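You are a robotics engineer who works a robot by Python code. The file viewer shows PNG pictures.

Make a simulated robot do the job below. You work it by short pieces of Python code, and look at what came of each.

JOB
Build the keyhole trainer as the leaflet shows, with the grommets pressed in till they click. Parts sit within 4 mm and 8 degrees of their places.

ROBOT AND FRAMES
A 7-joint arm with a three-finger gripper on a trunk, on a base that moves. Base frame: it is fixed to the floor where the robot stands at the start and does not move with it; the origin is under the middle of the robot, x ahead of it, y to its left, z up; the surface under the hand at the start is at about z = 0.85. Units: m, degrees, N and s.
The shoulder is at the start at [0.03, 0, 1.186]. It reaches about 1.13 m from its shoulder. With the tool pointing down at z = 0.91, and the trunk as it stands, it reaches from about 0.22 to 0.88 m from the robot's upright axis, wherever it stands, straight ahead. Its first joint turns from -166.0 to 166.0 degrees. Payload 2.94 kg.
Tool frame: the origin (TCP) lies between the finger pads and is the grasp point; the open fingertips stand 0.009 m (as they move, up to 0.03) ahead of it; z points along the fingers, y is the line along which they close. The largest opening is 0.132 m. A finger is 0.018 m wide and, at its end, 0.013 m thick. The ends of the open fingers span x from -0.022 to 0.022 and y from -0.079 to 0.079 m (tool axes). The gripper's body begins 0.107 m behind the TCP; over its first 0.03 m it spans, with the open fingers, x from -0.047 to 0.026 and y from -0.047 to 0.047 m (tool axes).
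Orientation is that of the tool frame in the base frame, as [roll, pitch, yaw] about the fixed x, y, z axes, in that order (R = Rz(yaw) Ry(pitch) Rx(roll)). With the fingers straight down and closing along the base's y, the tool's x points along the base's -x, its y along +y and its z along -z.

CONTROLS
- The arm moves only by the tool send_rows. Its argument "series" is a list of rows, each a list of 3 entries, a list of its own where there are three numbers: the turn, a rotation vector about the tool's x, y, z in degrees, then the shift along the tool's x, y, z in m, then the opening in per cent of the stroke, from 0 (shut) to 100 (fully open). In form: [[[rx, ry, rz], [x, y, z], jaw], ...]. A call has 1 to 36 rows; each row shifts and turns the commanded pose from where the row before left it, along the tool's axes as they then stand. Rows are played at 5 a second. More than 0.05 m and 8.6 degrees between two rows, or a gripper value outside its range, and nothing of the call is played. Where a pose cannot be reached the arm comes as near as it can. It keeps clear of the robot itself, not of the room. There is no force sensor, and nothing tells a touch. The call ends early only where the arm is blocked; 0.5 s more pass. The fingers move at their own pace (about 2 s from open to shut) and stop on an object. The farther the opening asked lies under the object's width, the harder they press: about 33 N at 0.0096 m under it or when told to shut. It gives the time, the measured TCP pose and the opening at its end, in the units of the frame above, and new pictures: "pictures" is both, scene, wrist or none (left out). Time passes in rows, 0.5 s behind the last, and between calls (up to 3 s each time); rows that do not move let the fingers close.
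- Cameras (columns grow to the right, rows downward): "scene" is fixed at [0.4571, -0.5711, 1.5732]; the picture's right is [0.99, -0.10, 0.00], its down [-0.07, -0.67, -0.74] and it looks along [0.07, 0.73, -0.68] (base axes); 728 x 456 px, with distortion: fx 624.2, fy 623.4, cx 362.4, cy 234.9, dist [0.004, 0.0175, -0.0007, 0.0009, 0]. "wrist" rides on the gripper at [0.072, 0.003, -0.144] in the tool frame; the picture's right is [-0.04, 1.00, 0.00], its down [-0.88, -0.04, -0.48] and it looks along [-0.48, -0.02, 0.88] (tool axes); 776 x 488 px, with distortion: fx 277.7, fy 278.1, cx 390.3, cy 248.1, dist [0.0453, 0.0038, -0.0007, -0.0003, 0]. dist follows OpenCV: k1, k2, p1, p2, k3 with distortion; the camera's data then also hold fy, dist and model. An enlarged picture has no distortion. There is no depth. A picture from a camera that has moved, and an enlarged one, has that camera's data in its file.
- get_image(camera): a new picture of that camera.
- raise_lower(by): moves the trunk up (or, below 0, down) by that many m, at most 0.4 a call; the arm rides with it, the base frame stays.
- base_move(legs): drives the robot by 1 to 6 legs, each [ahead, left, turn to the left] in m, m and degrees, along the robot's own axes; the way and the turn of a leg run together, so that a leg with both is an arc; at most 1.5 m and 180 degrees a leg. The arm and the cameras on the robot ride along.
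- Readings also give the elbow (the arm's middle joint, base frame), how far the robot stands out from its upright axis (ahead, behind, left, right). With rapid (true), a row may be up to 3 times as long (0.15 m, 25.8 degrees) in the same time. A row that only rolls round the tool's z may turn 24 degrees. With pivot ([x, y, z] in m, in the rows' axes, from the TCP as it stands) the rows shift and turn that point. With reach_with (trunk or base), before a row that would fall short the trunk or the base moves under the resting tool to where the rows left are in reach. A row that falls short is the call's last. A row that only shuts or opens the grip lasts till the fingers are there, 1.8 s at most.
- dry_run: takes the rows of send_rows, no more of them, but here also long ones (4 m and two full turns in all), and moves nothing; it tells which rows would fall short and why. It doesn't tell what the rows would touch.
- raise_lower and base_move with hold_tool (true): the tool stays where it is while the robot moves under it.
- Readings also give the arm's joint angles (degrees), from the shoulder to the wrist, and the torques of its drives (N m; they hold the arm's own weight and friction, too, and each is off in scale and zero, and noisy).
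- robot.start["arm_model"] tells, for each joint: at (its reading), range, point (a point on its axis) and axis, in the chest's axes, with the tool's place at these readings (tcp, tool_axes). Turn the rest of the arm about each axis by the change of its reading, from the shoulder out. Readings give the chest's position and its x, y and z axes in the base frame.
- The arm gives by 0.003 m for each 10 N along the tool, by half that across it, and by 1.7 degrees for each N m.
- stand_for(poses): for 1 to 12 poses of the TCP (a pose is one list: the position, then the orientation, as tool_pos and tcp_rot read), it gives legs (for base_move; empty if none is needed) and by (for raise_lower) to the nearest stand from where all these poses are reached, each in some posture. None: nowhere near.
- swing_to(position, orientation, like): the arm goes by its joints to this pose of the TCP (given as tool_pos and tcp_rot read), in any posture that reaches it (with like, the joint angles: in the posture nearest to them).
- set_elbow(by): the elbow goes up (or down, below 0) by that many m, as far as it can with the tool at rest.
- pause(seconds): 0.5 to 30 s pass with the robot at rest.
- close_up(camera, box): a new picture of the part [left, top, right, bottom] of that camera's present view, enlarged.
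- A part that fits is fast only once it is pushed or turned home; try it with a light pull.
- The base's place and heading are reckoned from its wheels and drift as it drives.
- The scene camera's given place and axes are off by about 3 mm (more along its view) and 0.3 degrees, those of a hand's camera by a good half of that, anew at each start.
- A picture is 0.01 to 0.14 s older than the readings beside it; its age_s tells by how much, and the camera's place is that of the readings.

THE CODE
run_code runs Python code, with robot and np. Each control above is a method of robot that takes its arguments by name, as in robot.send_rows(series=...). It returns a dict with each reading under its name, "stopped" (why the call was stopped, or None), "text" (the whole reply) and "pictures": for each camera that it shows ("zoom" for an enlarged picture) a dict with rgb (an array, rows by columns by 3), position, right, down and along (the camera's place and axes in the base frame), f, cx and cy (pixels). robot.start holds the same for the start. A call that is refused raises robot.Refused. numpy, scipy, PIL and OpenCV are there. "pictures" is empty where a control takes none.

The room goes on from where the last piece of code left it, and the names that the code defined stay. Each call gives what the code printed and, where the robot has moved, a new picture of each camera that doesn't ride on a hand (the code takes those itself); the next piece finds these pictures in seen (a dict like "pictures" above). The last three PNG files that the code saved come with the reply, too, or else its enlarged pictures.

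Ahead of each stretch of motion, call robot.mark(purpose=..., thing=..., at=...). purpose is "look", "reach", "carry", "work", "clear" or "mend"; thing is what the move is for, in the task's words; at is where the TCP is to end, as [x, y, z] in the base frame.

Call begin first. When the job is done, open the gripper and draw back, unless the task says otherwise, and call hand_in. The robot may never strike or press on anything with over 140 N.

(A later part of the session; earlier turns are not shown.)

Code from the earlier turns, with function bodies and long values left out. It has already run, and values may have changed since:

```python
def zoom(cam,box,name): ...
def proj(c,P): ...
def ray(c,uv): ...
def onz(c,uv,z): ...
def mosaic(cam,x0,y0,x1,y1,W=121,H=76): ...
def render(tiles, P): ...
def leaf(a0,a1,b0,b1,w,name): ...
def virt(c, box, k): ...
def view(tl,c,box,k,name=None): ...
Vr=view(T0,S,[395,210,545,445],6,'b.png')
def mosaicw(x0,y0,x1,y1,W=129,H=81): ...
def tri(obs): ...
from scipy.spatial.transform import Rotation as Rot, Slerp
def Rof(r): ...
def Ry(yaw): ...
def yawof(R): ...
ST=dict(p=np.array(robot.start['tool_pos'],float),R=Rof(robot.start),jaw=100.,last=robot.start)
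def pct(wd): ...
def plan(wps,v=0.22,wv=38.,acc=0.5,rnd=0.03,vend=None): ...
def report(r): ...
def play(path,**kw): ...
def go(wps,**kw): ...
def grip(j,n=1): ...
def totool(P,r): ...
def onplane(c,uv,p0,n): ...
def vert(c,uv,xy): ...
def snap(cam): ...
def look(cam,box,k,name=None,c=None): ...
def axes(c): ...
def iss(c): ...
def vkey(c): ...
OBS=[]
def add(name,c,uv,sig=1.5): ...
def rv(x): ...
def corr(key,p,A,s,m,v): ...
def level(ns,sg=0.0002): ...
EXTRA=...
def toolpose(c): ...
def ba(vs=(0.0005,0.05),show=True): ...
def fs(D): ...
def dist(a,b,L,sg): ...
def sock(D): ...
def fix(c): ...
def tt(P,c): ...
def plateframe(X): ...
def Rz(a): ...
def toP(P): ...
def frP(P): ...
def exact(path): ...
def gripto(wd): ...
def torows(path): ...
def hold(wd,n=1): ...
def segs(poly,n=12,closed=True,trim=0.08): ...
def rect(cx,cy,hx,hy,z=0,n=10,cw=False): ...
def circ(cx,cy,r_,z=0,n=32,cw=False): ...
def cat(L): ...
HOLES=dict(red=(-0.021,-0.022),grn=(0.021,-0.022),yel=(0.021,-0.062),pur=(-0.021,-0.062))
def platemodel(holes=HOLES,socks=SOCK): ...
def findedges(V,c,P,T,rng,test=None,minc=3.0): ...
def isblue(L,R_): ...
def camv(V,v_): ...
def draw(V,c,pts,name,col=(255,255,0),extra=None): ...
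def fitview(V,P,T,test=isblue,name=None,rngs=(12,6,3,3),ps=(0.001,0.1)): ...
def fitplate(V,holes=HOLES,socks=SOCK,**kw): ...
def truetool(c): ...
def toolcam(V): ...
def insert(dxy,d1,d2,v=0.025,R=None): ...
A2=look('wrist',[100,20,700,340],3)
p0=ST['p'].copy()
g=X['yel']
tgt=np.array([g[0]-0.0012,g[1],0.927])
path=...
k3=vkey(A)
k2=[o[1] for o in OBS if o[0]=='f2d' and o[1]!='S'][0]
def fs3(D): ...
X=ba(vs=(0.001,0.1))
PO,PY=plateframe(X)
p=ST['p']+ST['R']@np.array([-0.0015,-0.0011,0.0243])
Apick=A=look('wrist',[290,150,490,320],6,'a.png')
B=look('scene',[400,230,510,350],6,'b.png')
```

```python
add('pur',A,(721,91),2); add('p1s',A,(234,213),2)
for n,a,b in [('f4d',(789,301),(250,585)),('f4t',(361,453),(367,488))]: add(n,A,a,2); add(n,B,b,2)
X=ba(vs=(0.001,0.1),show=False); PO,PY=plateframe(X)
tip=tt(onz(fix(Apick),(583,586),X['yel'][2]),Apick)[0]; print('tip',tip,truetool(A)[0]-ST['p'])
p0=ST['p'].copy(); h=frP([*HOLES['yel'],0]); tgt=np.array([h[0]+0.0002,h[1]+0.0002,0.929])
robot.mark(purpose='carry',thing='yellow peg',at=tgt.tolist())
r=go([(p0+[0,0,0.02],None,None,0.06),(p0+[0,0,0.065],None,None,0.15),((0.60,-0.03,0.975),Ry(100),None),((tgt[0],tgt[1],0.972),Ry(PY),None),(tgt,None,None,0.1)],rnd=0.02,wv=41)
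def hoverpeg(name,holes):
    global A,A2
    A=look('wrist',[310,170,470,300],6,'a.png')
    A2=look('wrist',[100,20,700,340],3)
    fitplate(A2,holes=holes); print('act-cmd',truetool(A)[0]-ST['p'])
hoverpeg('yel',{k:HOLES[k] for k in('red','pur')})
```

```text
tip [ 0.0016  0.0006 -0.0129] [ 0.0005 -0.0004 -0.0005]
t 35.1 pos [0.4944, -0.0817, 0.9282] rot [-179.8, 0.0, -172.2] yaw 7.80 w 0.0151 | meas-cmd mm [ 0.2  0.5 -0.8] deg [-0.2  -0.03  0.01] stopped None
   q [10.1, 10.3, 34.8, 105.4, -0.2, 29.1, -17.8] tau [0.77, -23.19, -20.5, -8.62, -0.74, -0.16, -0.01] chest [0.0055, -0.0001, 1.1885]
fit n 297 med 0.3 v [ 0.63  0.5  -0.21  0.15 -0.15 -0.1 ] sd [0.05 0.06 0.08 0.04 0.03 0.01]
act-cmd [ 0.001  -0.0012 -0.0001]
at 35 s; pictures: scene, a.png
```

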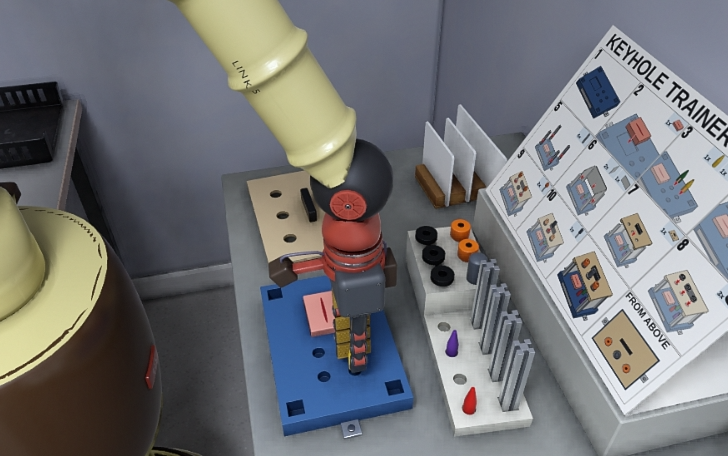

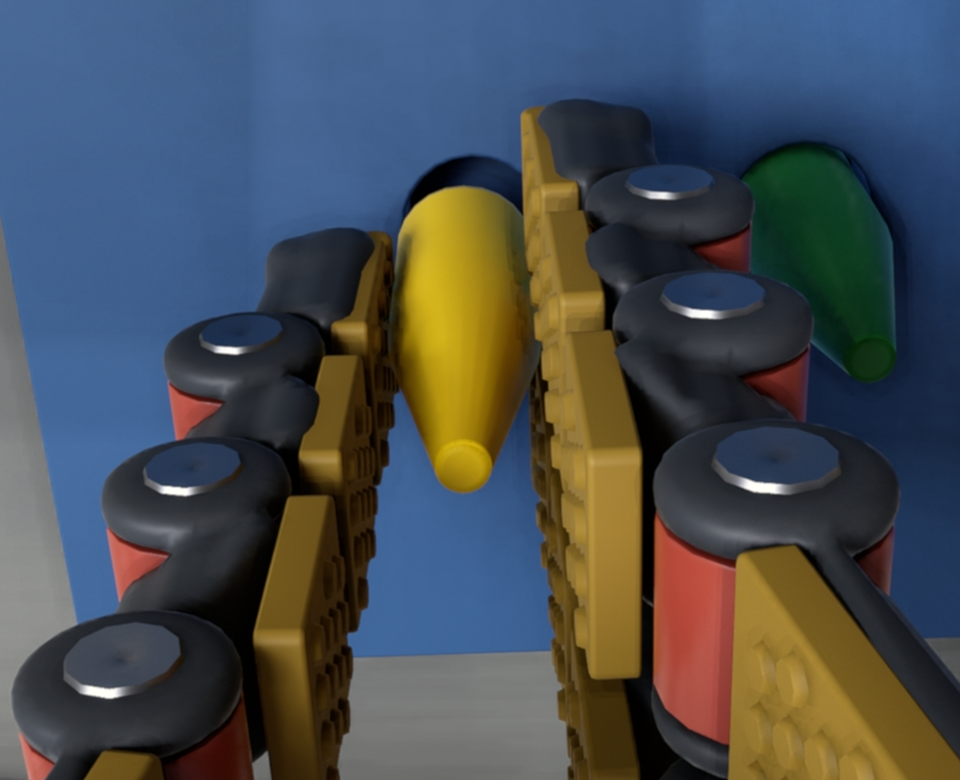

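```python
def pegoff(name,tip,rimuv):
    tc=toolcam(A); b=onz(tc,rimuv,tip[2]+0.05425)[0]-[0.008,0,0]
    pt,Rt=truetool(A); bp=toP(pt+Rt@b); print('bottom tool',b,'plate',bp*1000)
    return b,np.array(HOLES[name])-bp[:2],bp[2]
b,dxy,hz=pegoff('yel',tip,(462,186)); print(dxy*1000)
assert np.linalg.norm(dxy)<0.003
path=insert(dxy*0.8,0.004,hz+0.0102)
robot.mark(purpose='carry',thing='yellow peg',at=path[-1][0].tolist())
r=play(path)
hoverpeg('yel',{k:HOLES[k] for k in('red','pur')}); print(toP(truetool(A)[0]+truetool(A)[1]@b)*1000)
```

```text
bottom tool [0.0011 0.0003 0.0413] plate [ 21.0547 -62.8559   9.3506]
[-0.0547  0.8559]
t 36.5 pos [0.4949, -0.083, 0.9093] rot [-179.9, 0.0, -172.2] yaw 7.80 w 0.0151 | meas-cmd mm [ 0.9 -1.5 -0.1] deg [-0.1  -0.01  0.01] stopped None
   q [10.1, 12.1, 35.9, 104.6, 0.0, 27.1, -18.0] tau [1.95, -23.27, -20.49, -8.69, -0.86, -0.46, -0.06] chest [0.0057, 0.0002, 1.1885]
fit n 256 med 0.28 v [ 0.26 -1.18  1.37  0.26 -0.08 -0.06] sd [0.04 0.05 0.08 0.03 0.04 0.01]
act-cmd [ 0.0016 -0.0014 -0.0002]
[ 21.5601 -62.4273 -10.2448]
at 37 s; pictures: scene, a.png
```

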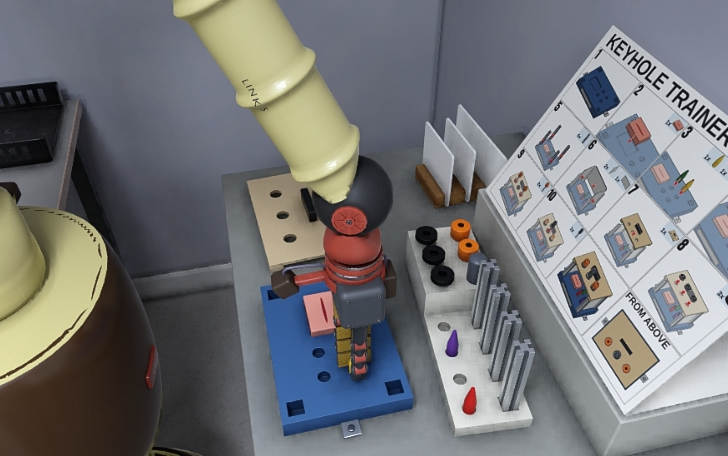

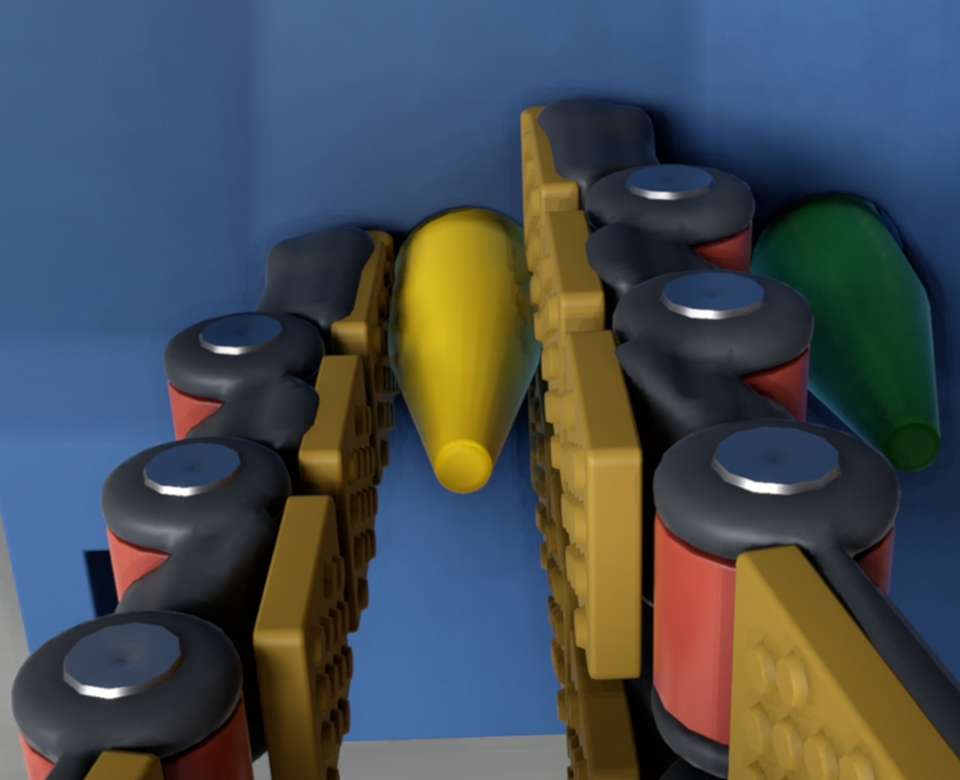

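```python
def topeg(prev,key,thing):
    global A,r
    p0=ST['p'].copy(); g=X[key]
    robot.mark(purpose='clear',thing=prev,at=(p0+[0,0,0.05]).tolist())
    gripto(0.022)
    tgt=np.array([g[0]-0.0007,g[1],0.926])
    robot.mark(purpose='reach',thing=thing,at=tgt.tolist())
    r=go([(p0+[0,0,0.035],None,None,0.15),(p0+[0,0,0.07],None,pct(0.026)),((tgt[0],tgt[1],0.978),Ry(5),None),(tgt,None,None,0.12)],rnd=0.025)
    A=look('wrist',[300,150,480,300],6,'a.png')
topeg('yellow peg','red','red peg')
```

```text
t 37.5 pos [0.4948, -0.0815, 0.9079] rot [-179.9, 0.0, -172.2] yaw 7.80 w 0.022 | meas-cmd mm [ 0.8 -0.  -1.5] deg [-0.1  -0.01  0.01] stopped None
   q [10.1, 12.2, 36.0, 104.6, -0.1, 27.0, -17.9] tau [0.88, -23.68, -20.47, -8.32, -0.7, -0.18, -0.04] chest [0.0056, -0.0001, 1.1885]
t 40.7 pos [0.634, -0.1502, 0.9243] rot [179.9, 0.1, -174.8] yaw 5.20 w 0.0262 | meas-cmd mm [ 0.5 -0.6 -1.7] deg [ 0.11 -0.09  0.2 ] stopped None
   q [14.1, 27.8, 27.7, 83.3, 0.3, 40.9, -19.5] tau [0.43, -31.78, -23.14, -11.09, -0.72, -0.29, -0.02] chest [0.0067, -0.001, 1.1889]
at 41 s; pictures: scene, a.png
```

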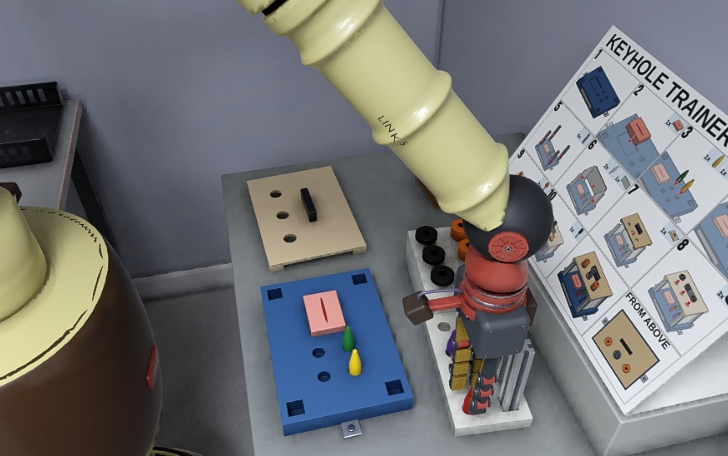

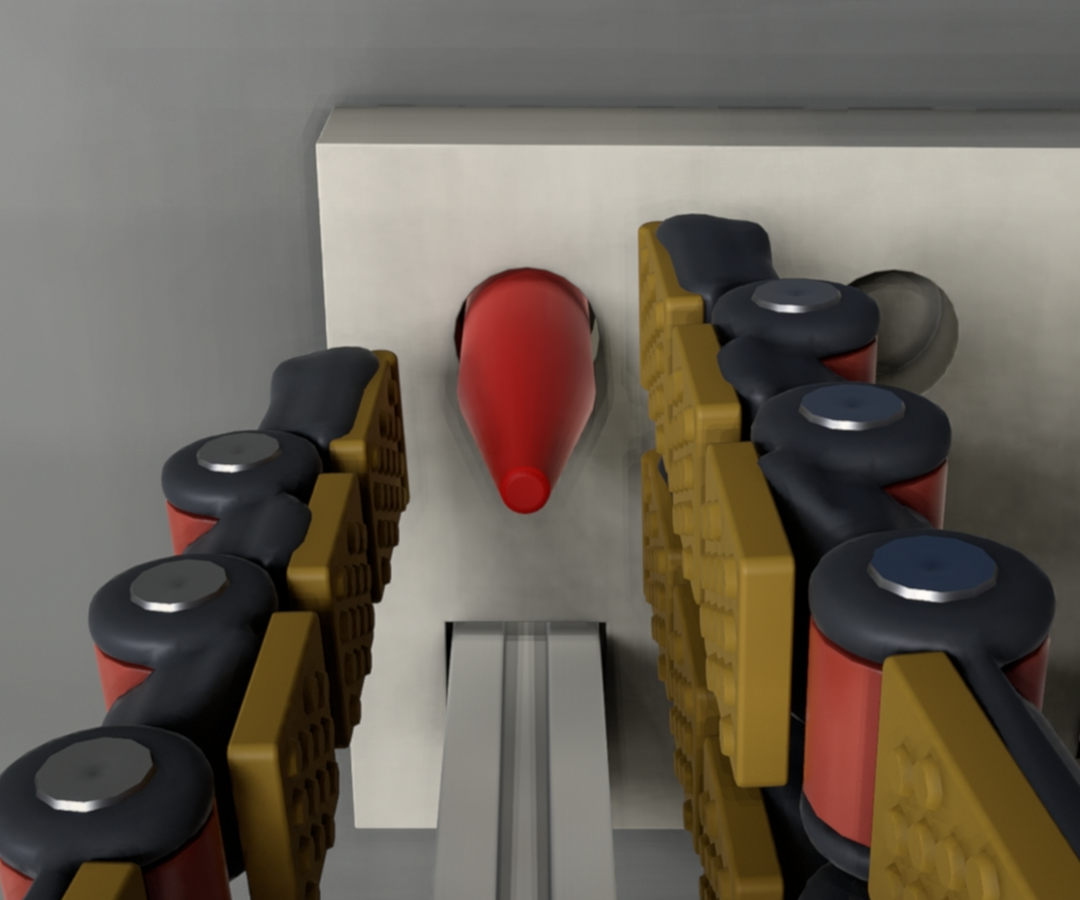

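```python
def pickpeg(key,thing,d,holes,comp):
    global Apick,r
    p=ST['p']+ST['R']@np.array(d)
    robot.mark(purpose='reach',thing=thing,at=p.tolist())
    path=plan([(p,None,pct(0.022))],v=0.07); path+=[(p,ST['R'],pct(0.022)),(p,ST['R'],pct(0.0095))]
    r=play(path)
    Apick=look('wrist',[310,170,470,300],6,'b.png')
    assert 0.0135<r['gripper_width']<0.0165
    p0=ST['p'].copy(); h=frP([*HOLES[key],0]); tgt=np.array([h[0]+comp[0],h[1]+comp[1],0.929])
    robot.mark(purpose='carry',thing=thing,at=tgt.tolist())
    r=go([(p0+[0,0,0.02],None,None,0.06),(p0+[0,0,0.08],None,None),((tgt[0],tgt[1],0.985),Ry(PY),None),(tgt,None,None,0.12)],rnd=0.025)
    hoverpeg(key,holes)
pickpeg('red','red peg',[0.0005,0.0003,0.0238],{'pur':HOLES['pur']},(-0.0012,0.0003))
```

```text
t 42.4 pos [0.6338, -0.1479, 0.9007] rot [180.0, -0.2, -174.7] yaw 5.30 w 0.0149 | meas-cmd mm [ 0.8  1.4 -1.5] deg [-0.02  0.2   0.3 ] stopped None
   q [14.0, 29.9, 28.4, 82.4, 0.3, 39.2, -19.5] tau [1.13, -32.07, -23.96, -11.05, -0.62, -0.22, -0.05] chest [0.0068, -0.0011, 1.1889]
t 45.8 pos [0.4466, -0.0468, 0.9262] rot [-179.9, -0.1, -172.2] yaw 7.80 w 0.0149 | meas-cmd mm [ 0.9  1.3 -2.8] deg [-0.11  0.09  0.01] stopped None
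   q [6.5, 4.2, 38.0, 111.8, -0.3, 25.9, -14.1] tau [0.96, -20.63, -19.05, -8.23, -0.62, -0.24, -0.05] chest [0.0041, 0.0004, 1.1887]
fit n 300 med 0.3 v [ 0.74 -0.43  0.68  0.13 -0.21  0.06] sd [0.05 0.08 0.05 0.04 0.04 0.02]
act-cmd [ 0.0014  0.0001 -0.0014]
at 46 s; pictures: scene, b.png, a.png
```

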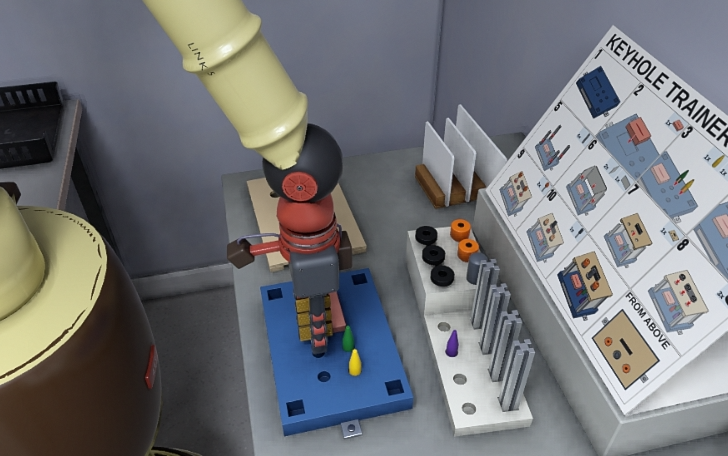

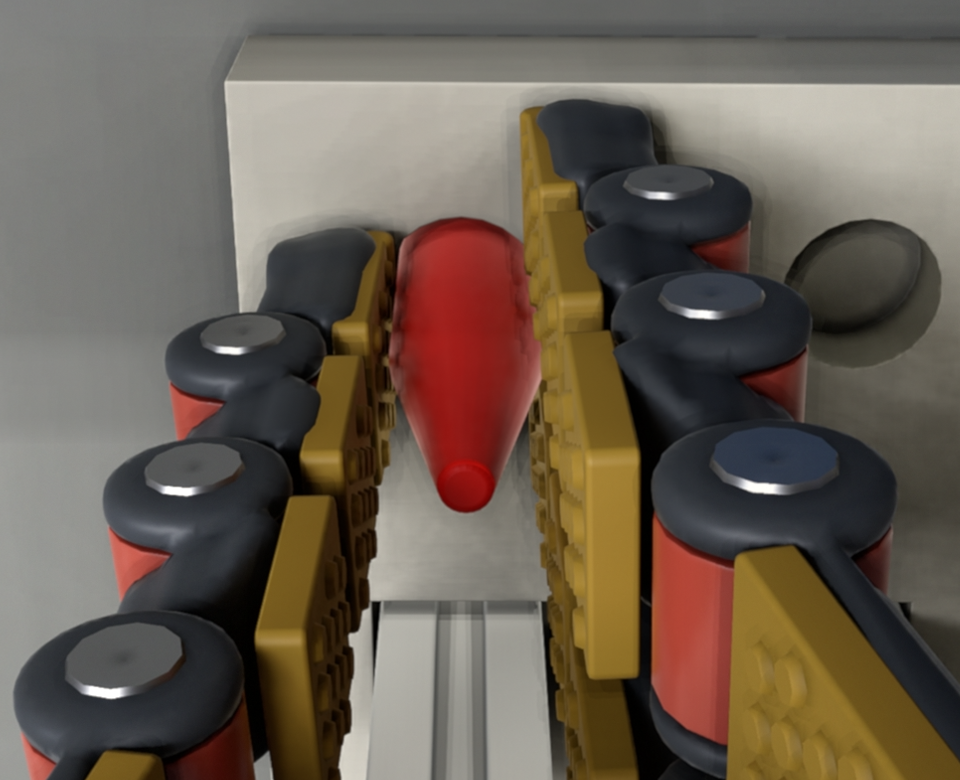

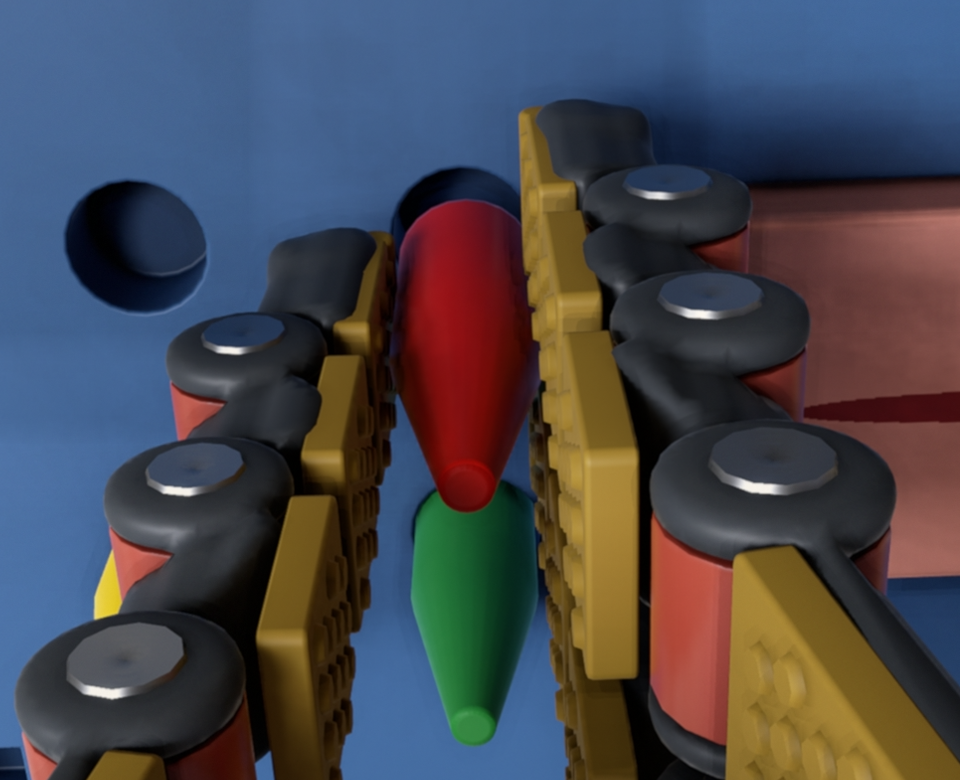

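```python
tip=np.array([0,0,-0.0129])
b,dxy,hz=pegoff('red',tip,(463,200)); print(dxy*1000)
assert np.linalg.norm(dxy)<0.003
path=insert(dxy*0.9+[-0.0004,0],0.004,hz+0.0102)
robot.mark(purpose='carry',thing='red peg',at=path[-1][0].tolist())
r=play(path)
hoverpeg('red',{'pur':HOLES['pur']}); print(toP(truetool(A)[0]+truetool(A)[1]@b)*1000)
```

```text
bottom tool [-0.0006  0.0003  0.0413] plate [-20.1719 -21.3648   8.0287]
[-0.8281 -0.6352]
t 47.2 pos [0.4472, -0.0495, 0.9179] rot [-179.7, -0.3, -172.1] yaw 7.90 w 0.0149 | meas-cmd mm [ 2.5 -0.7  7.1] deg [-0.34  0.26  0.11] stopped None
   q [6.6, 5.6, 38.6, 111.0, -0.6, 24.9, -13.8] tau [-0.21, -13.13, -12.34, -4.58, -0.74, -0.79, 0.0] chest [0.0021, 0.0008, 1.1892]
fit n 299 med 0.3 v [ 0.92 -0.13  0.62  0.08 -0.25 -0.04] sd [0.04 0.07 0.05 0.04 0.03 0.02]
act-cmd [ 0.002  -0.0008  0.007 ]
[-20.9333 -22.989   -1.8048]
at 47 s; pictures: scene, a.png
```

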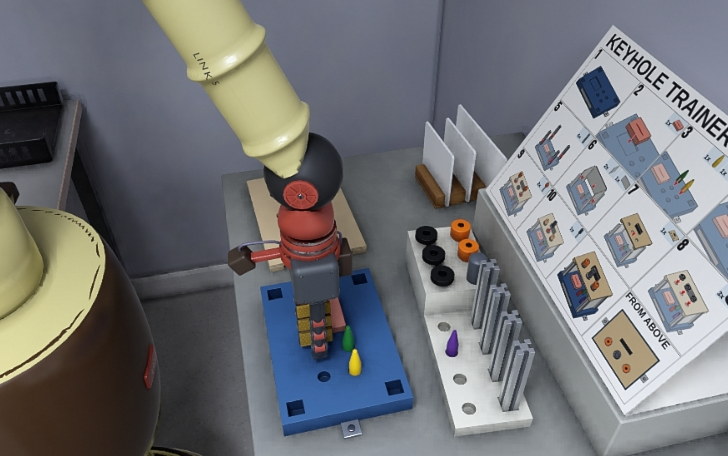

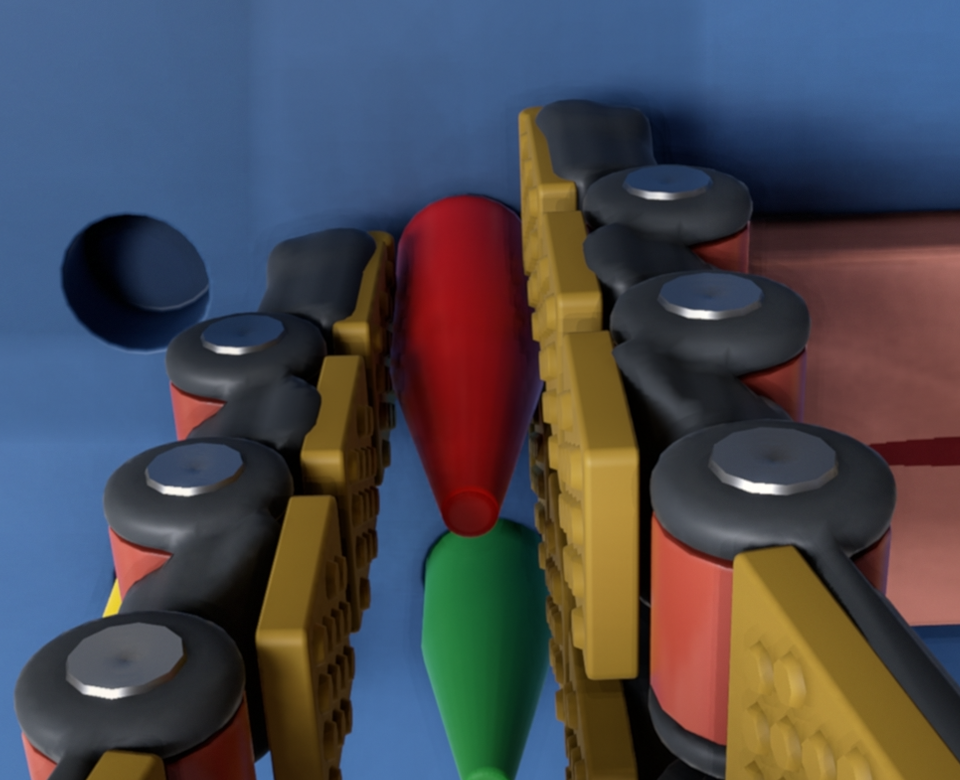

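```python
tc=toolcam(A)
b=onz(tc,(463,196),0.0393)[0]-[0.008,0,0]; t_=onz(tc,(471,514),0.0393-0.0542)[0]
axp=(b-t_)/np.linalg.norm(b-t_); print(b,t_,np.degrees(axp[:2]))
pt,Rt=truetool(A); bp=toP(pt+Rt@b); print(bp*1000)
def pivot(p,R,b,Rn):  # tool pose with the tool point b kept
    return p+R@b-Rn@b
tilt=np.degrees(np.arctan2(axp[0],axp[2]))
Rn=ST['R']@rv(np.radians([0,-tilt,0])); print('axis after',Rn@axp)
pn=pivot(ST['p'],ST['R'],b,Rn)+Rz(PY)@np.array([-0.021-bp[0]+0.0003,-0.022-bp[1]-0.0002,0.0105])
robot.mark(purpose='mend',thing='red peg',at=pn.tolist())
r=play([(ST['p']+[0,0,0.0075],ST['R'],ST['jaw']),(pn,Rn,ST['jaw'])])
hoverpeg('red',{'pur':HOLES['pur']}); print(toP(truetool(A)[0]+truetool(A)[1]@b)*1000)
```

```text
[0.0006 0.0004 0.0393] [-0.0022  0.0012 -0.0149] [ 2.9356 -0.8197]
[-22.1219 -22.906    0.2475]
axis after [ 0.0019 -0.0142 -0.9999]
t 47.9 pos [0.4445, -0.0483, 0.9206] rot [-180.0, 2.8, -172.2] yaw 7.80 w 0.0149 | meas-cmd mm [ 0.5 -0.1 -0.6] deg [-0.02  0.14  0.01] stopped None
   q [7.3, 3.1, 39.5, 113.3, 2.1, 21.3, -17.0] tau [1.29, -19.1, -19.22, -8.39, -0.57, -0.31, -0.03] chest [0.0028, 0.0019, 1.1896]
fit n 307 med 0.25 v [ 0.53  0.44  1.32  0.12 -0.24 -0.05] sd [0.04 0.08 0.05 0.04 0.03 0.02]
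act-cmd [ 0.0006 -0.0007  0.0001]
[-21.8889 -21.7555   3.8502]
at 48 s; pictures: scene, a.png
```

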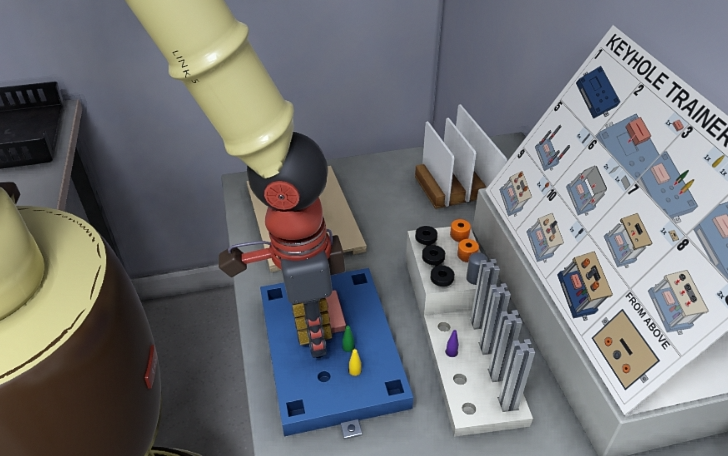

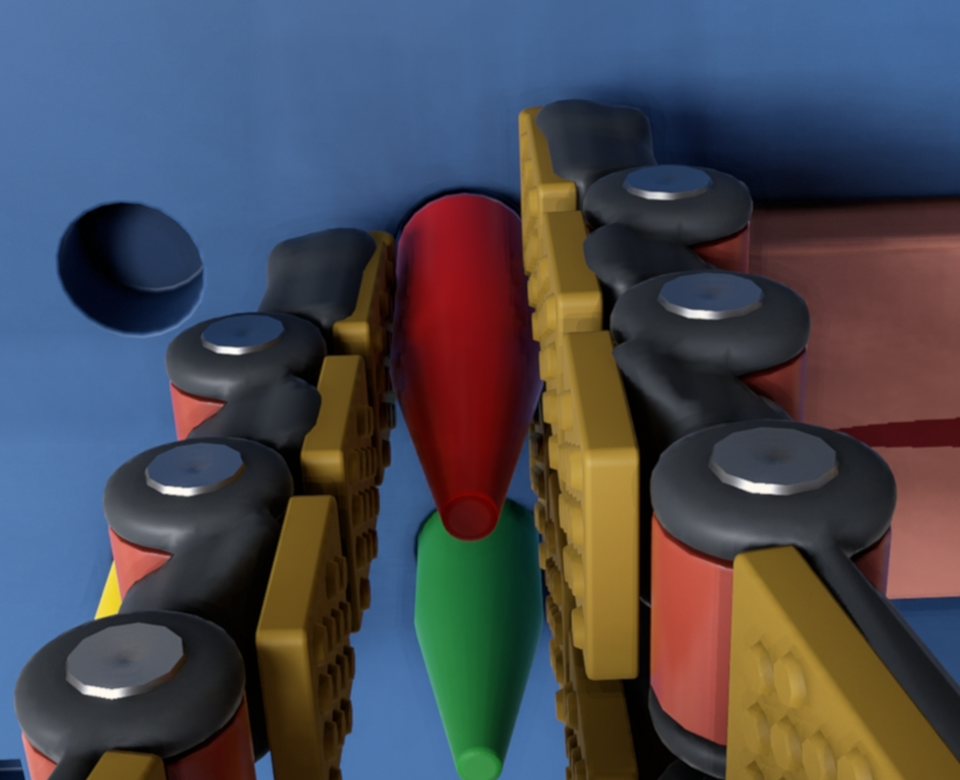

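```python
b=onz(toolcam(A),(463,194),0.0393)[0]-[0.008,0,0]
def nudge(dx,dy,dz,n=1,R=None):
    p=ST['p']+Rz(PY)@np.array([dx,dy,dz]); p0=ST['p']
    return play([(p0+(p-p0)*(i+1)/n,ST['R'] if R is None else R,ST['jaw']) for i in range(n)])
robot.mark(purpose='mend',thing='red peg',at=(ST['p']+[0.001,0,-0.014]).tolist())
r=nudge(0.0009,-0.0001,-0.003)
hoverpeg('red',{'pur':HOLES['pur']}); print(toP(truetool(A)[0]+truetool(A)[1]@b)*1000)
```

```text
t 48.4 pos [0.4456, -0.049, 0.9177] rot [-180.0, 2.7, -172.2] yaw 7.80 w 0.0149 | meas-cmd mm [ 0.7 -0.8 -0.5] deg [-0.03  0.24  0.01] stopped None
   q [7.3, 3.5, 39.6, 113.0, 2.2, 21.1, -17.1] tau [0.83, -20.22, -19.37, -8.94, -0.76, -0.46, -0.03] chest [0.0039, 0.0008, 1.1895]
fit n 313 med 0.27 v [ 0.02 -0.39 -0.23  0.13 -0.19 -0.1 ] sd [0.04 0.07 0.05 0.04 0.03 0.02]
act-cmd [ 0.0005 -0.0013 -0.0002]
[-21.5056 -22.3643   0.5228]
at 48 s; pictures: scene, a.png
```

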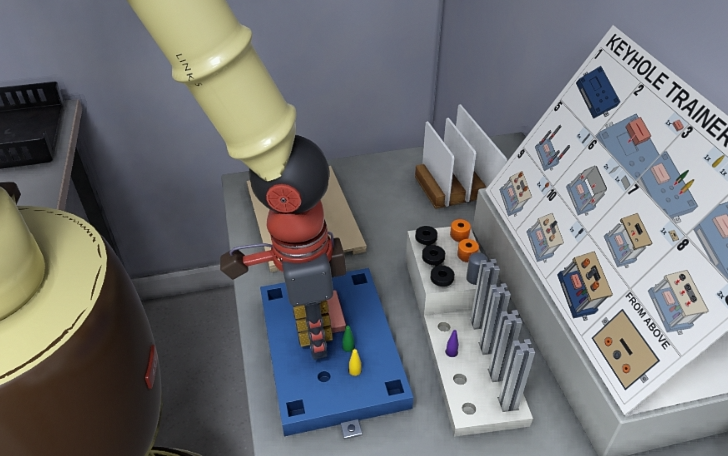

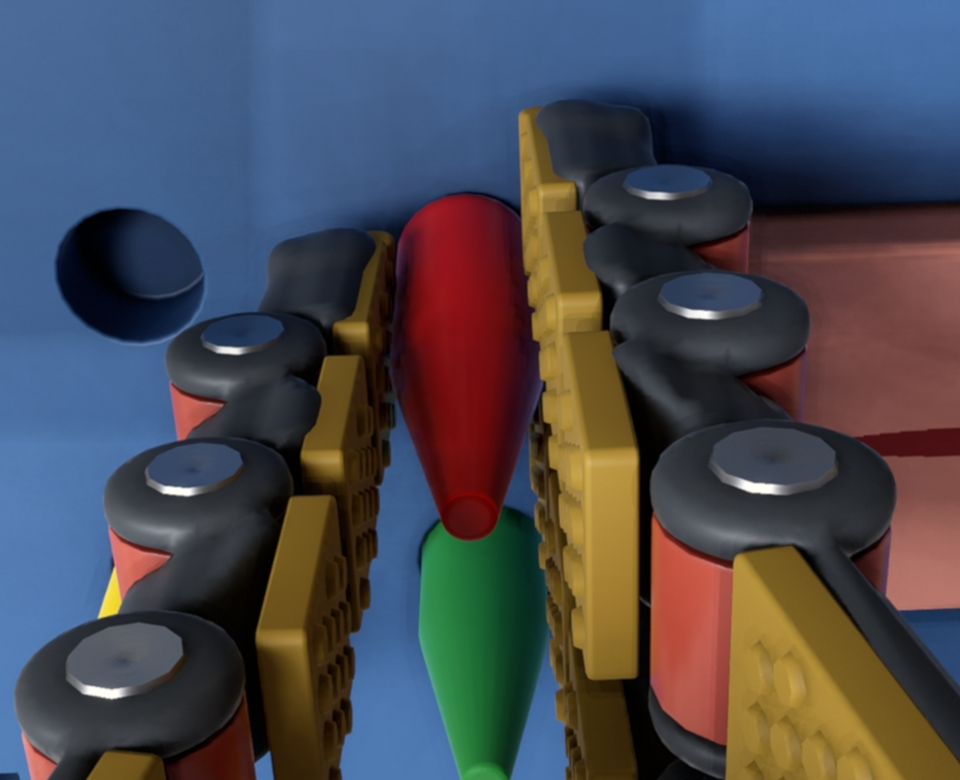

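```python
p=ST['p']+Rz(PY)@np.array([0.0005,0.0006,0])
r=play([(p,ST['R'],ST['jaw']),(p-[0,0,0.002],ST['R'],ST['jaw']),(p-[0,0,0.005],ST['R'],ST['jaw'])])
hoverpeg('red',{'pur':HOLES['pur']}); q=toP(truetool(A)[0]+truetool(A)[1]@b); print(q*1000)
if q[2]<-0.003 and r['joint torques'][2]<-17.8:
    r=nudge(0,0,-0.0095-q[2],2); hoverpeg('red',{'pur':HOLES['pur']}); q=toP(truetool(A)[0]+truetool(A)[1]@b); print(q*1000)
```

```text
t 49.4 pos [0.4465, -0.0491, 0.9128] rot [-180.0, 2.7, -172.2] yaw 7.80 w 0.0149 | meas-cmd mm [ 1.2 -1.6 -0.4] deg [-0.03  0.24  0.01] stopped None
   q [7.2, 4.0, 40.0, 112.7, 2.2, 20.5, -17.1] tau [0.97, -20.01, -18.64, -7.57, -0.63, -0.32, 0.02] chest [0.0039, 0.0009, 1.1895]
fit n 312 med 0.3 v [ 0.75  0.78  0.81  0.12 -0.1   0.03] sd [0.03 0.07 0.04 0.04 0.03 0.02]
act-cmd [ 0.001  -0.0011 -0.0004]
[-20.5196 -21.6356  -4.6557]
t 50.2 pos [0.4459, -0.0479, 0.9081] rot [-180.0, 2.7, -172.2] yaw 7.80 w 0.0149 | meas-cmd mm [ 0.6 -0.4 -0.3] deg [-0.03  0.24  0.01] stopped None
   q [7.2, 4.4, 40.3, 112.5, 2.3, 20.0, -17.1] tau [0.59, -20.2, -18.9, -7.32, -0.77, -0.4, 0.06] chest [0.004, 0.0008, 1.1895]
fit n 311 med 0.31 v [ 0.2  -0.43  0.5   0.07 -0.25 -0.07] sd [0.03 0.06 0.04 0.04 0.03 0.02]
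act-cmd [ 0.001  -0.0013  0.    ]
[-20.5002 -21.8185  -9.0801]
at 50 s; pictures: scene, a.png
```

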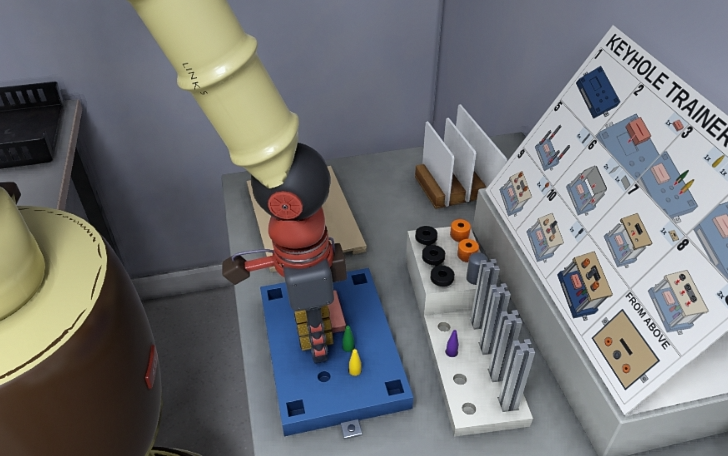

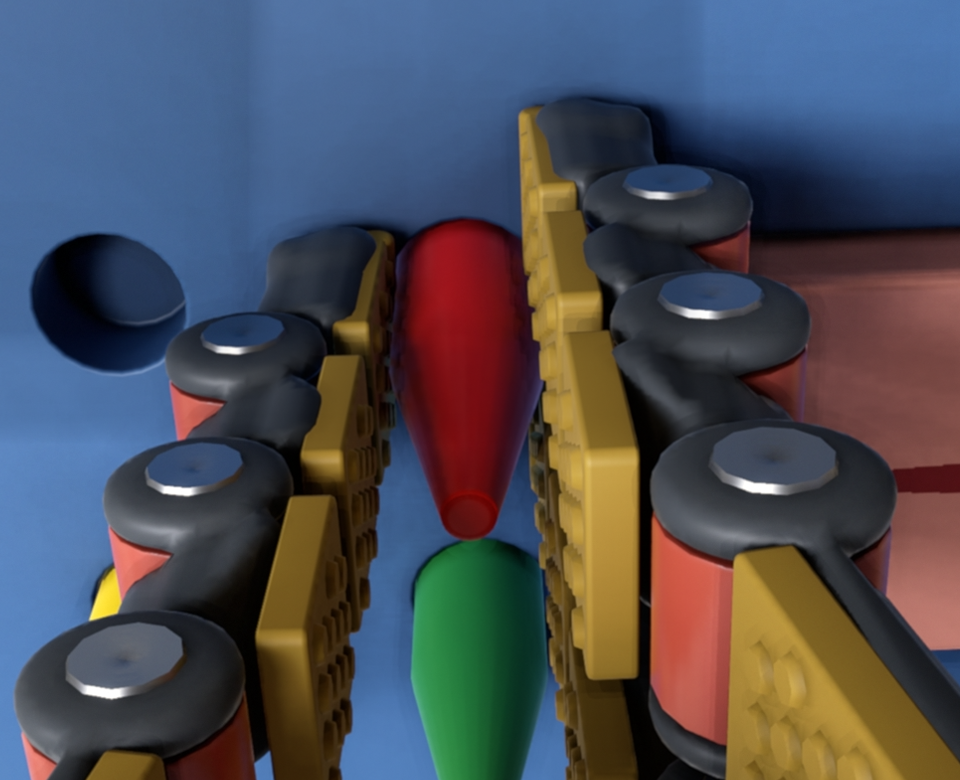

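```python
topeg('red peg','pur','purple peg')
```

```text
t 51.2 pos [0.4463, -0.0481, 0.908] rot [180.0, 2.6, -172.2] yaw 7.80 w 0.0217 | meas-cmd mm [ 1.  -0.6 -0.4] deg [-0.05  0.33  0.01] stopped None
   q [7.2, 4.5, 40.2, 112.4, 2.1, 20.1, -17.0] tau [0.54, -19.19, -18.66, -7.24, -0.7, -0.13, -0.01] chest [0.0039, 0.0007, 1.1896]
t 53.8 pos [0.6322, -0.0598, 0.926] rot [-179.9, -0.1, -175.2] yaw 4.80 w 0.0257 | meas-cmd mm [ 2.5 -0.1  0. ] deg [-0.11  0.09 -0.2 ] stopped None
   q [5.7, 25.3, 29.5, 85.2, -0.2, 39.8, -10.4] tau [1.24, -30.21, -23.49, -10.23, -0.72, -0.13, -0.06] chest [0.0058, 0.0002, 1.1894]
at 54 s; pictures: scene, a.png
```

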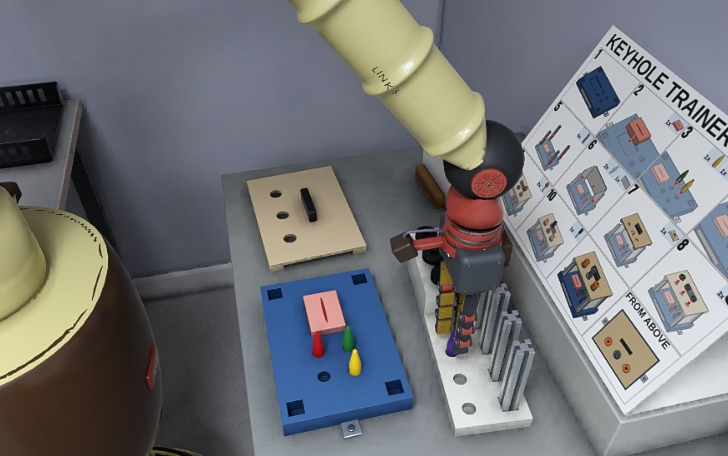

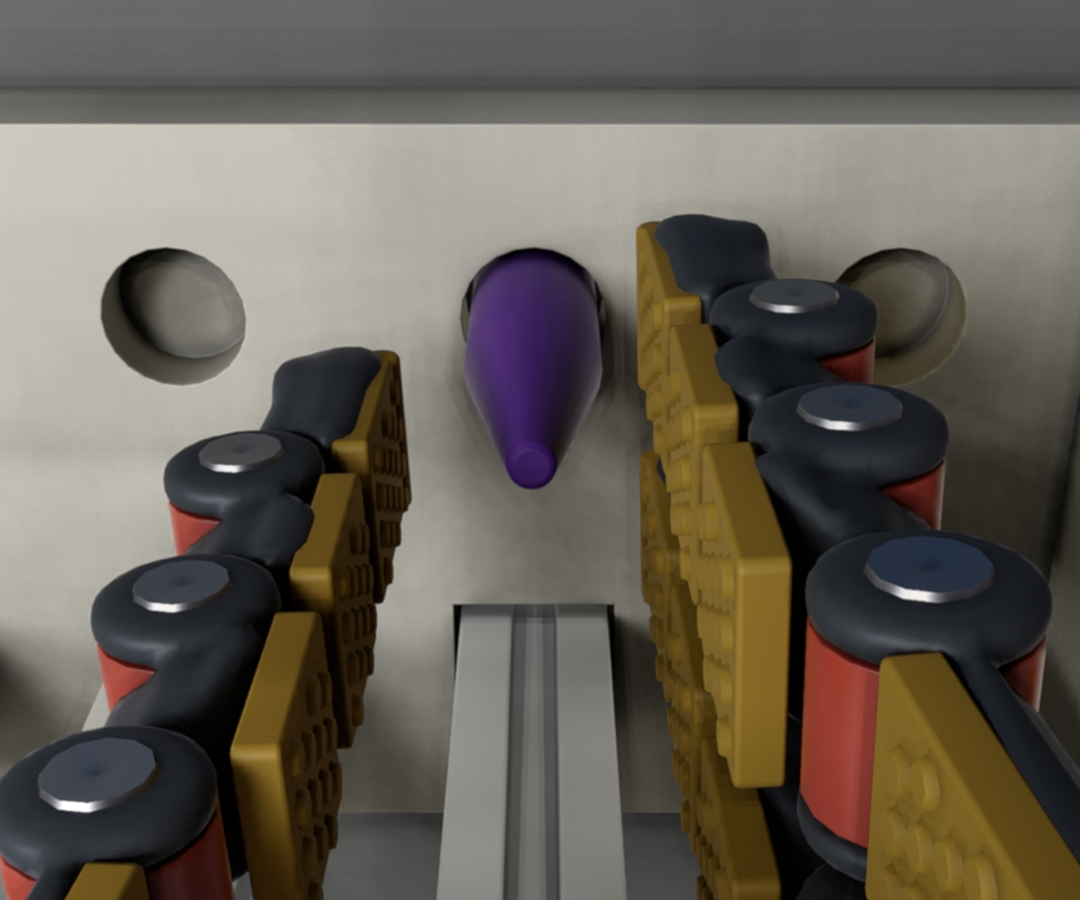

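```python
tc=toolcam(A); up=Rof(r).T@[0,0,1.]
def scalefit(tc,uv1,uv2,L):
    a=onz(tc,[uv1,uv2],0.05); k=L/np.linalg.norm(a[0]-a[1]); return tc['position']+(a-tc['position'])*k
hh=scalefit(tc,(173.5,316),(533.5,316),0.045); print(hh)
tp=onz(tc,(531,466),hh[1,2]-0.045)[0]; print(tp)
d=[(tp[0]+hh[1,0])/2,(tp[1]+hh[1,1])/2-0.0001,min(hh[1,2]-0.0315,0.0252)]; print(d)
def pickpeg(key,thing,d,holes,comp):
    global Apick,r
    p=ST['p']+ST['R']@np.array(d)
    robot.mark(purpose='reach',thing=thing,at=p.tolist())
    path=plan([(p,None,pct(0.022))],v=0.07); path+=[(p,ST['R'],pct(0.022)),(p,ST['R'],pct(0.0095))]
    r=play(path)
    Apick=look('wrist',[310,170,470,300],6,'b.png')
    assert 0.0135<r['gripper_width']<0.0165
    p0=ST['p'].copy(); h=frP([*HOLES[key],0]); tgt=np.array([h[0]+comp[0],h[1]+comp[1],0.926])
    robot.mark(purpose='carry',thing=thing,at=tgt.tolist())
    r=go([(p0+[0,0,0.02],None,None,0.06),(p0+[0,0,0.085],None,None),((tgt[0],tgt[1],0.987),Ry(PY),None),(tgt,None,None,0.1)],rnd=0.02)
    hoverpeg(key,holes)
pickpeg('pur','purple peg',d,{},(-0.0015,0.0006))
```

```text
[[ 0.0046 -0.0437  0.0561]
 [ 0.0027  0.0012  0.0561]]
[0.0025 0.0012 0.0111]
[np.float64(0.0025915465189573356), np.float64(0.0011226694473750914), np.float64(0.024576145207096473)]
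t 55.8 pos [0.6282, -0.0591, 0.9002] rot [-179.8, -0.2, -175.2] yaw 4.80 w 0.0156 | meas-cmd mm [ 1.2 -0.3 -1.2] deg [-0.22  0.18 -0.2 ] stopped None
   q [5.6, 26.8, 30.7, 85.1, -0.3, 37.3, -10.1] tau [1.15, -30.02, -23.19, -11.02, -0.59, -0.18, 0.01] chest [0.0061, 0.0001, 1.1893]
t 58.7 pos [0.4527, -0.0888, 0.9239] rot [-180.0, -0.1, -172.3] yaw 7.70 w 0.0156 | meas-cmd mm [ 1.9 -1.4 -2.1] deg [-0.01  0.1  -0.09] stopped None
   q [12.0, 5.3, 38.5, 109.6, 0.1, 26.5, -20.0] tau [1.25, -21.43, -20.19, -8.65, -0.64, -0.21, -0.03] chest [0.0044, -0.0014, 1.1898]
fit n 241 med 0.29 v [ 0.12  0.54  0.68  0.08 -0.14 -0.01] sd [0.05 0.08 0.1  0.05 0.03 0.02]
act-cmd [ 0.0019 -0.0018 -0.0012]
at 59 s; pictures: scene, b.png, a.png
```

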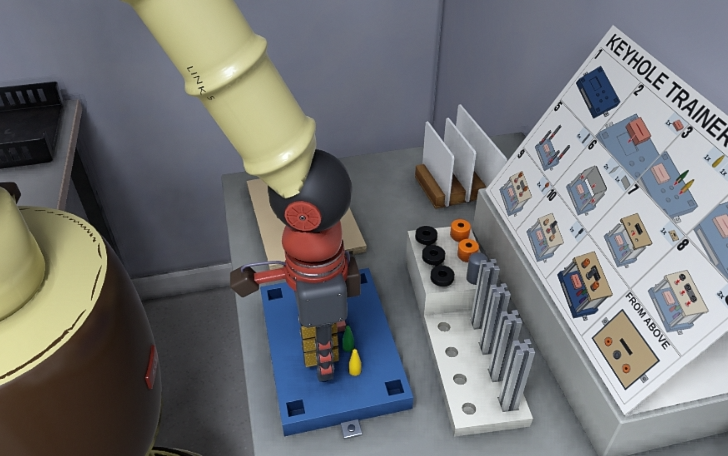

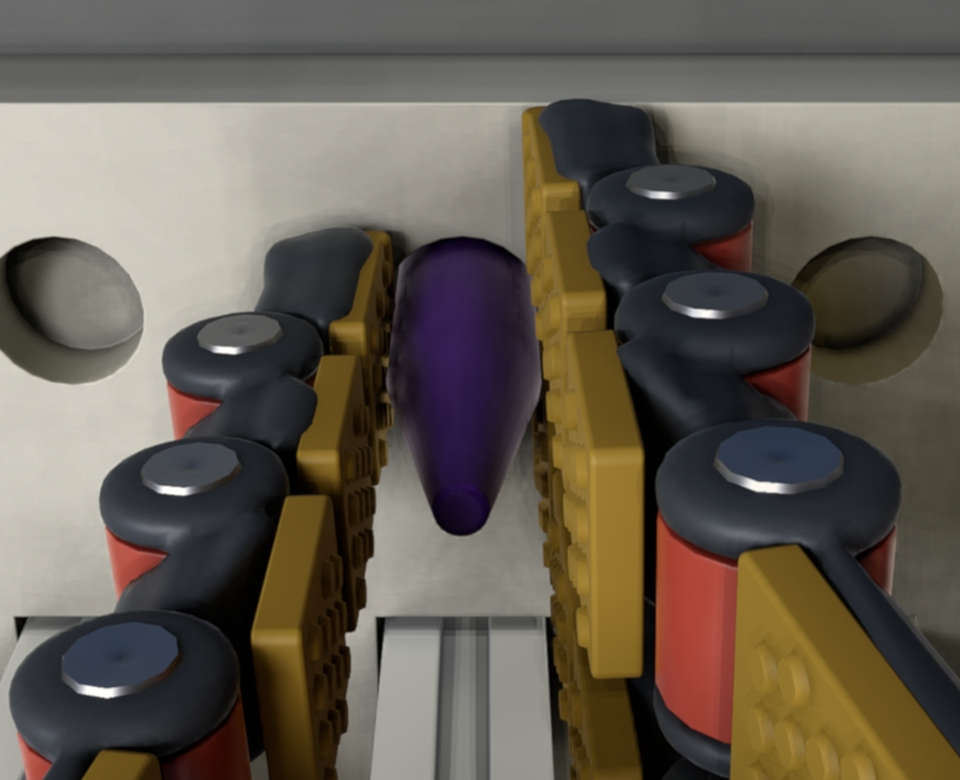

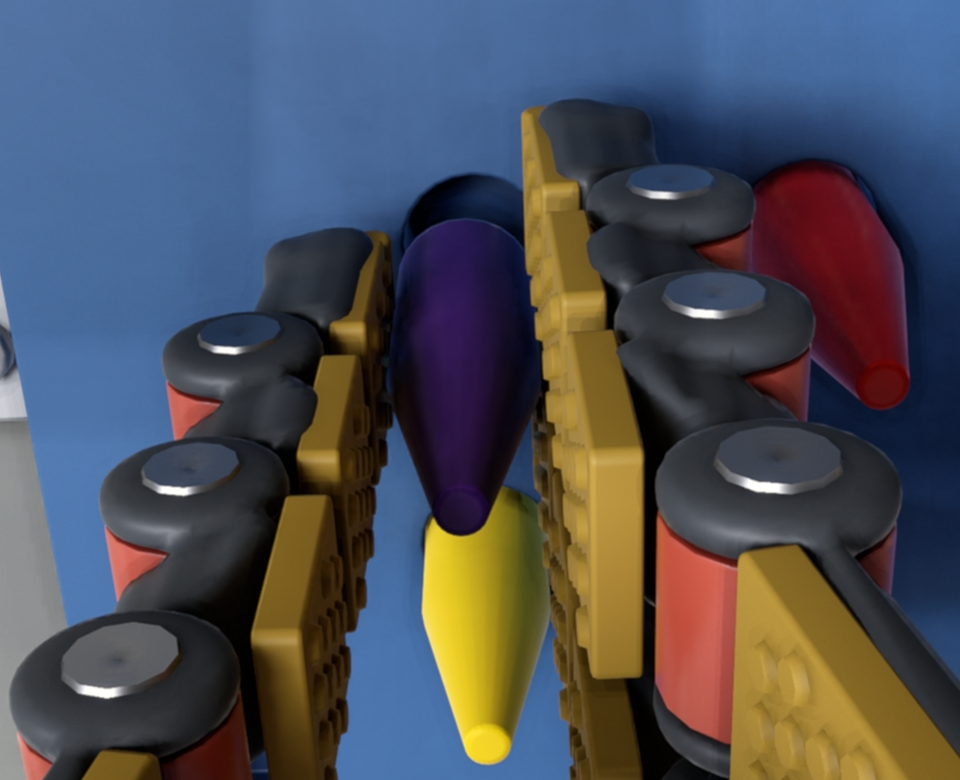

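```python
tc=toolcam(Apick)
print(onz(tc,[(68,237),(863,237)],0.0315), scalefit(tc,(15,618),(376,617),0.045))
tip=np.array([0,0,-0.0133])
b,dxy,hz=pegoff('pur',tip,(464,219)); print(dxy*1000)
def nudge(dx,dy,dz,n=1,R=None,settle=2,b=None):
    p0=ST['p']; R=ST['R'] if R is None else R
    p=(p0 if b is None else pivot(p0,ST['R'],np.array(b),R))+Rz(PY)@np.array([dx,dy,dz])
    sl=Slerp([0,1],Rot.from_matrix(np.array([ST['R'],R])))
    return play([(p0+(p-p0)*(i+1)/n,sl((i+1)/n).as_matrix(),ST['jaw']) for i in range(n)]+[(p,R,ST['jaw'])]*settle)
robot.mark(purpose='carry',thing='purple peg',at=(ST['p']+Rz(PY)@[dxy[0],dxy[1],-hz-0.01]).tolist())
r=nudge(dxy[0]+0.0005,dxy[1]-0.0004,-(hz-0.0018),2)
hoverpeg('pur',{}); q=toP(truetool(A)[0]+truetool(A)[1]@b); print(q*1000)
```

```text
[[ 0.0083 -0.0434  0.0315]
 [ 0.0047  0.0447  0.0315]] [[-0.0409 -0.0577  0.0305]
 [-0.0426 -0.0128  0.0305]]
bottom tool [-0.0028  0.0003  0.041 ] plate [-17.9835 -62.7827   5.6779]
[-3.0165  0.7827]
t 59.5 pos [0.4499, -0.0881, 0.9214] rot [179.9, -0.1, -172.3] yaw 7.70 w 0.0156 | meas-cmd mm [ 1.6 -0.7 -0.7] deg [ 0.09  0.11 -0.09] stopped None
   q [12.0, 5.3, 38.9, 109.8, 0.2, 26.0, -19.9] tau [0.82, -20.4, -20.34, -8.49, -0.69, -0.1, -0.02] chest [0.004, -0.0014, 1.1898]
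fit n 244 med 0.25 v [ 0.01 -0.41  0.48  0.11 -0.07 -0.1 ] sd [0.05 0.07 0.1  0.04 0.03 0.02]
act-cmd [ 0.0014 -0.0008 -0.0005]
[-20.8169 -61.3849   2.4388]
at 60 s; pictures: scene, a.png
```

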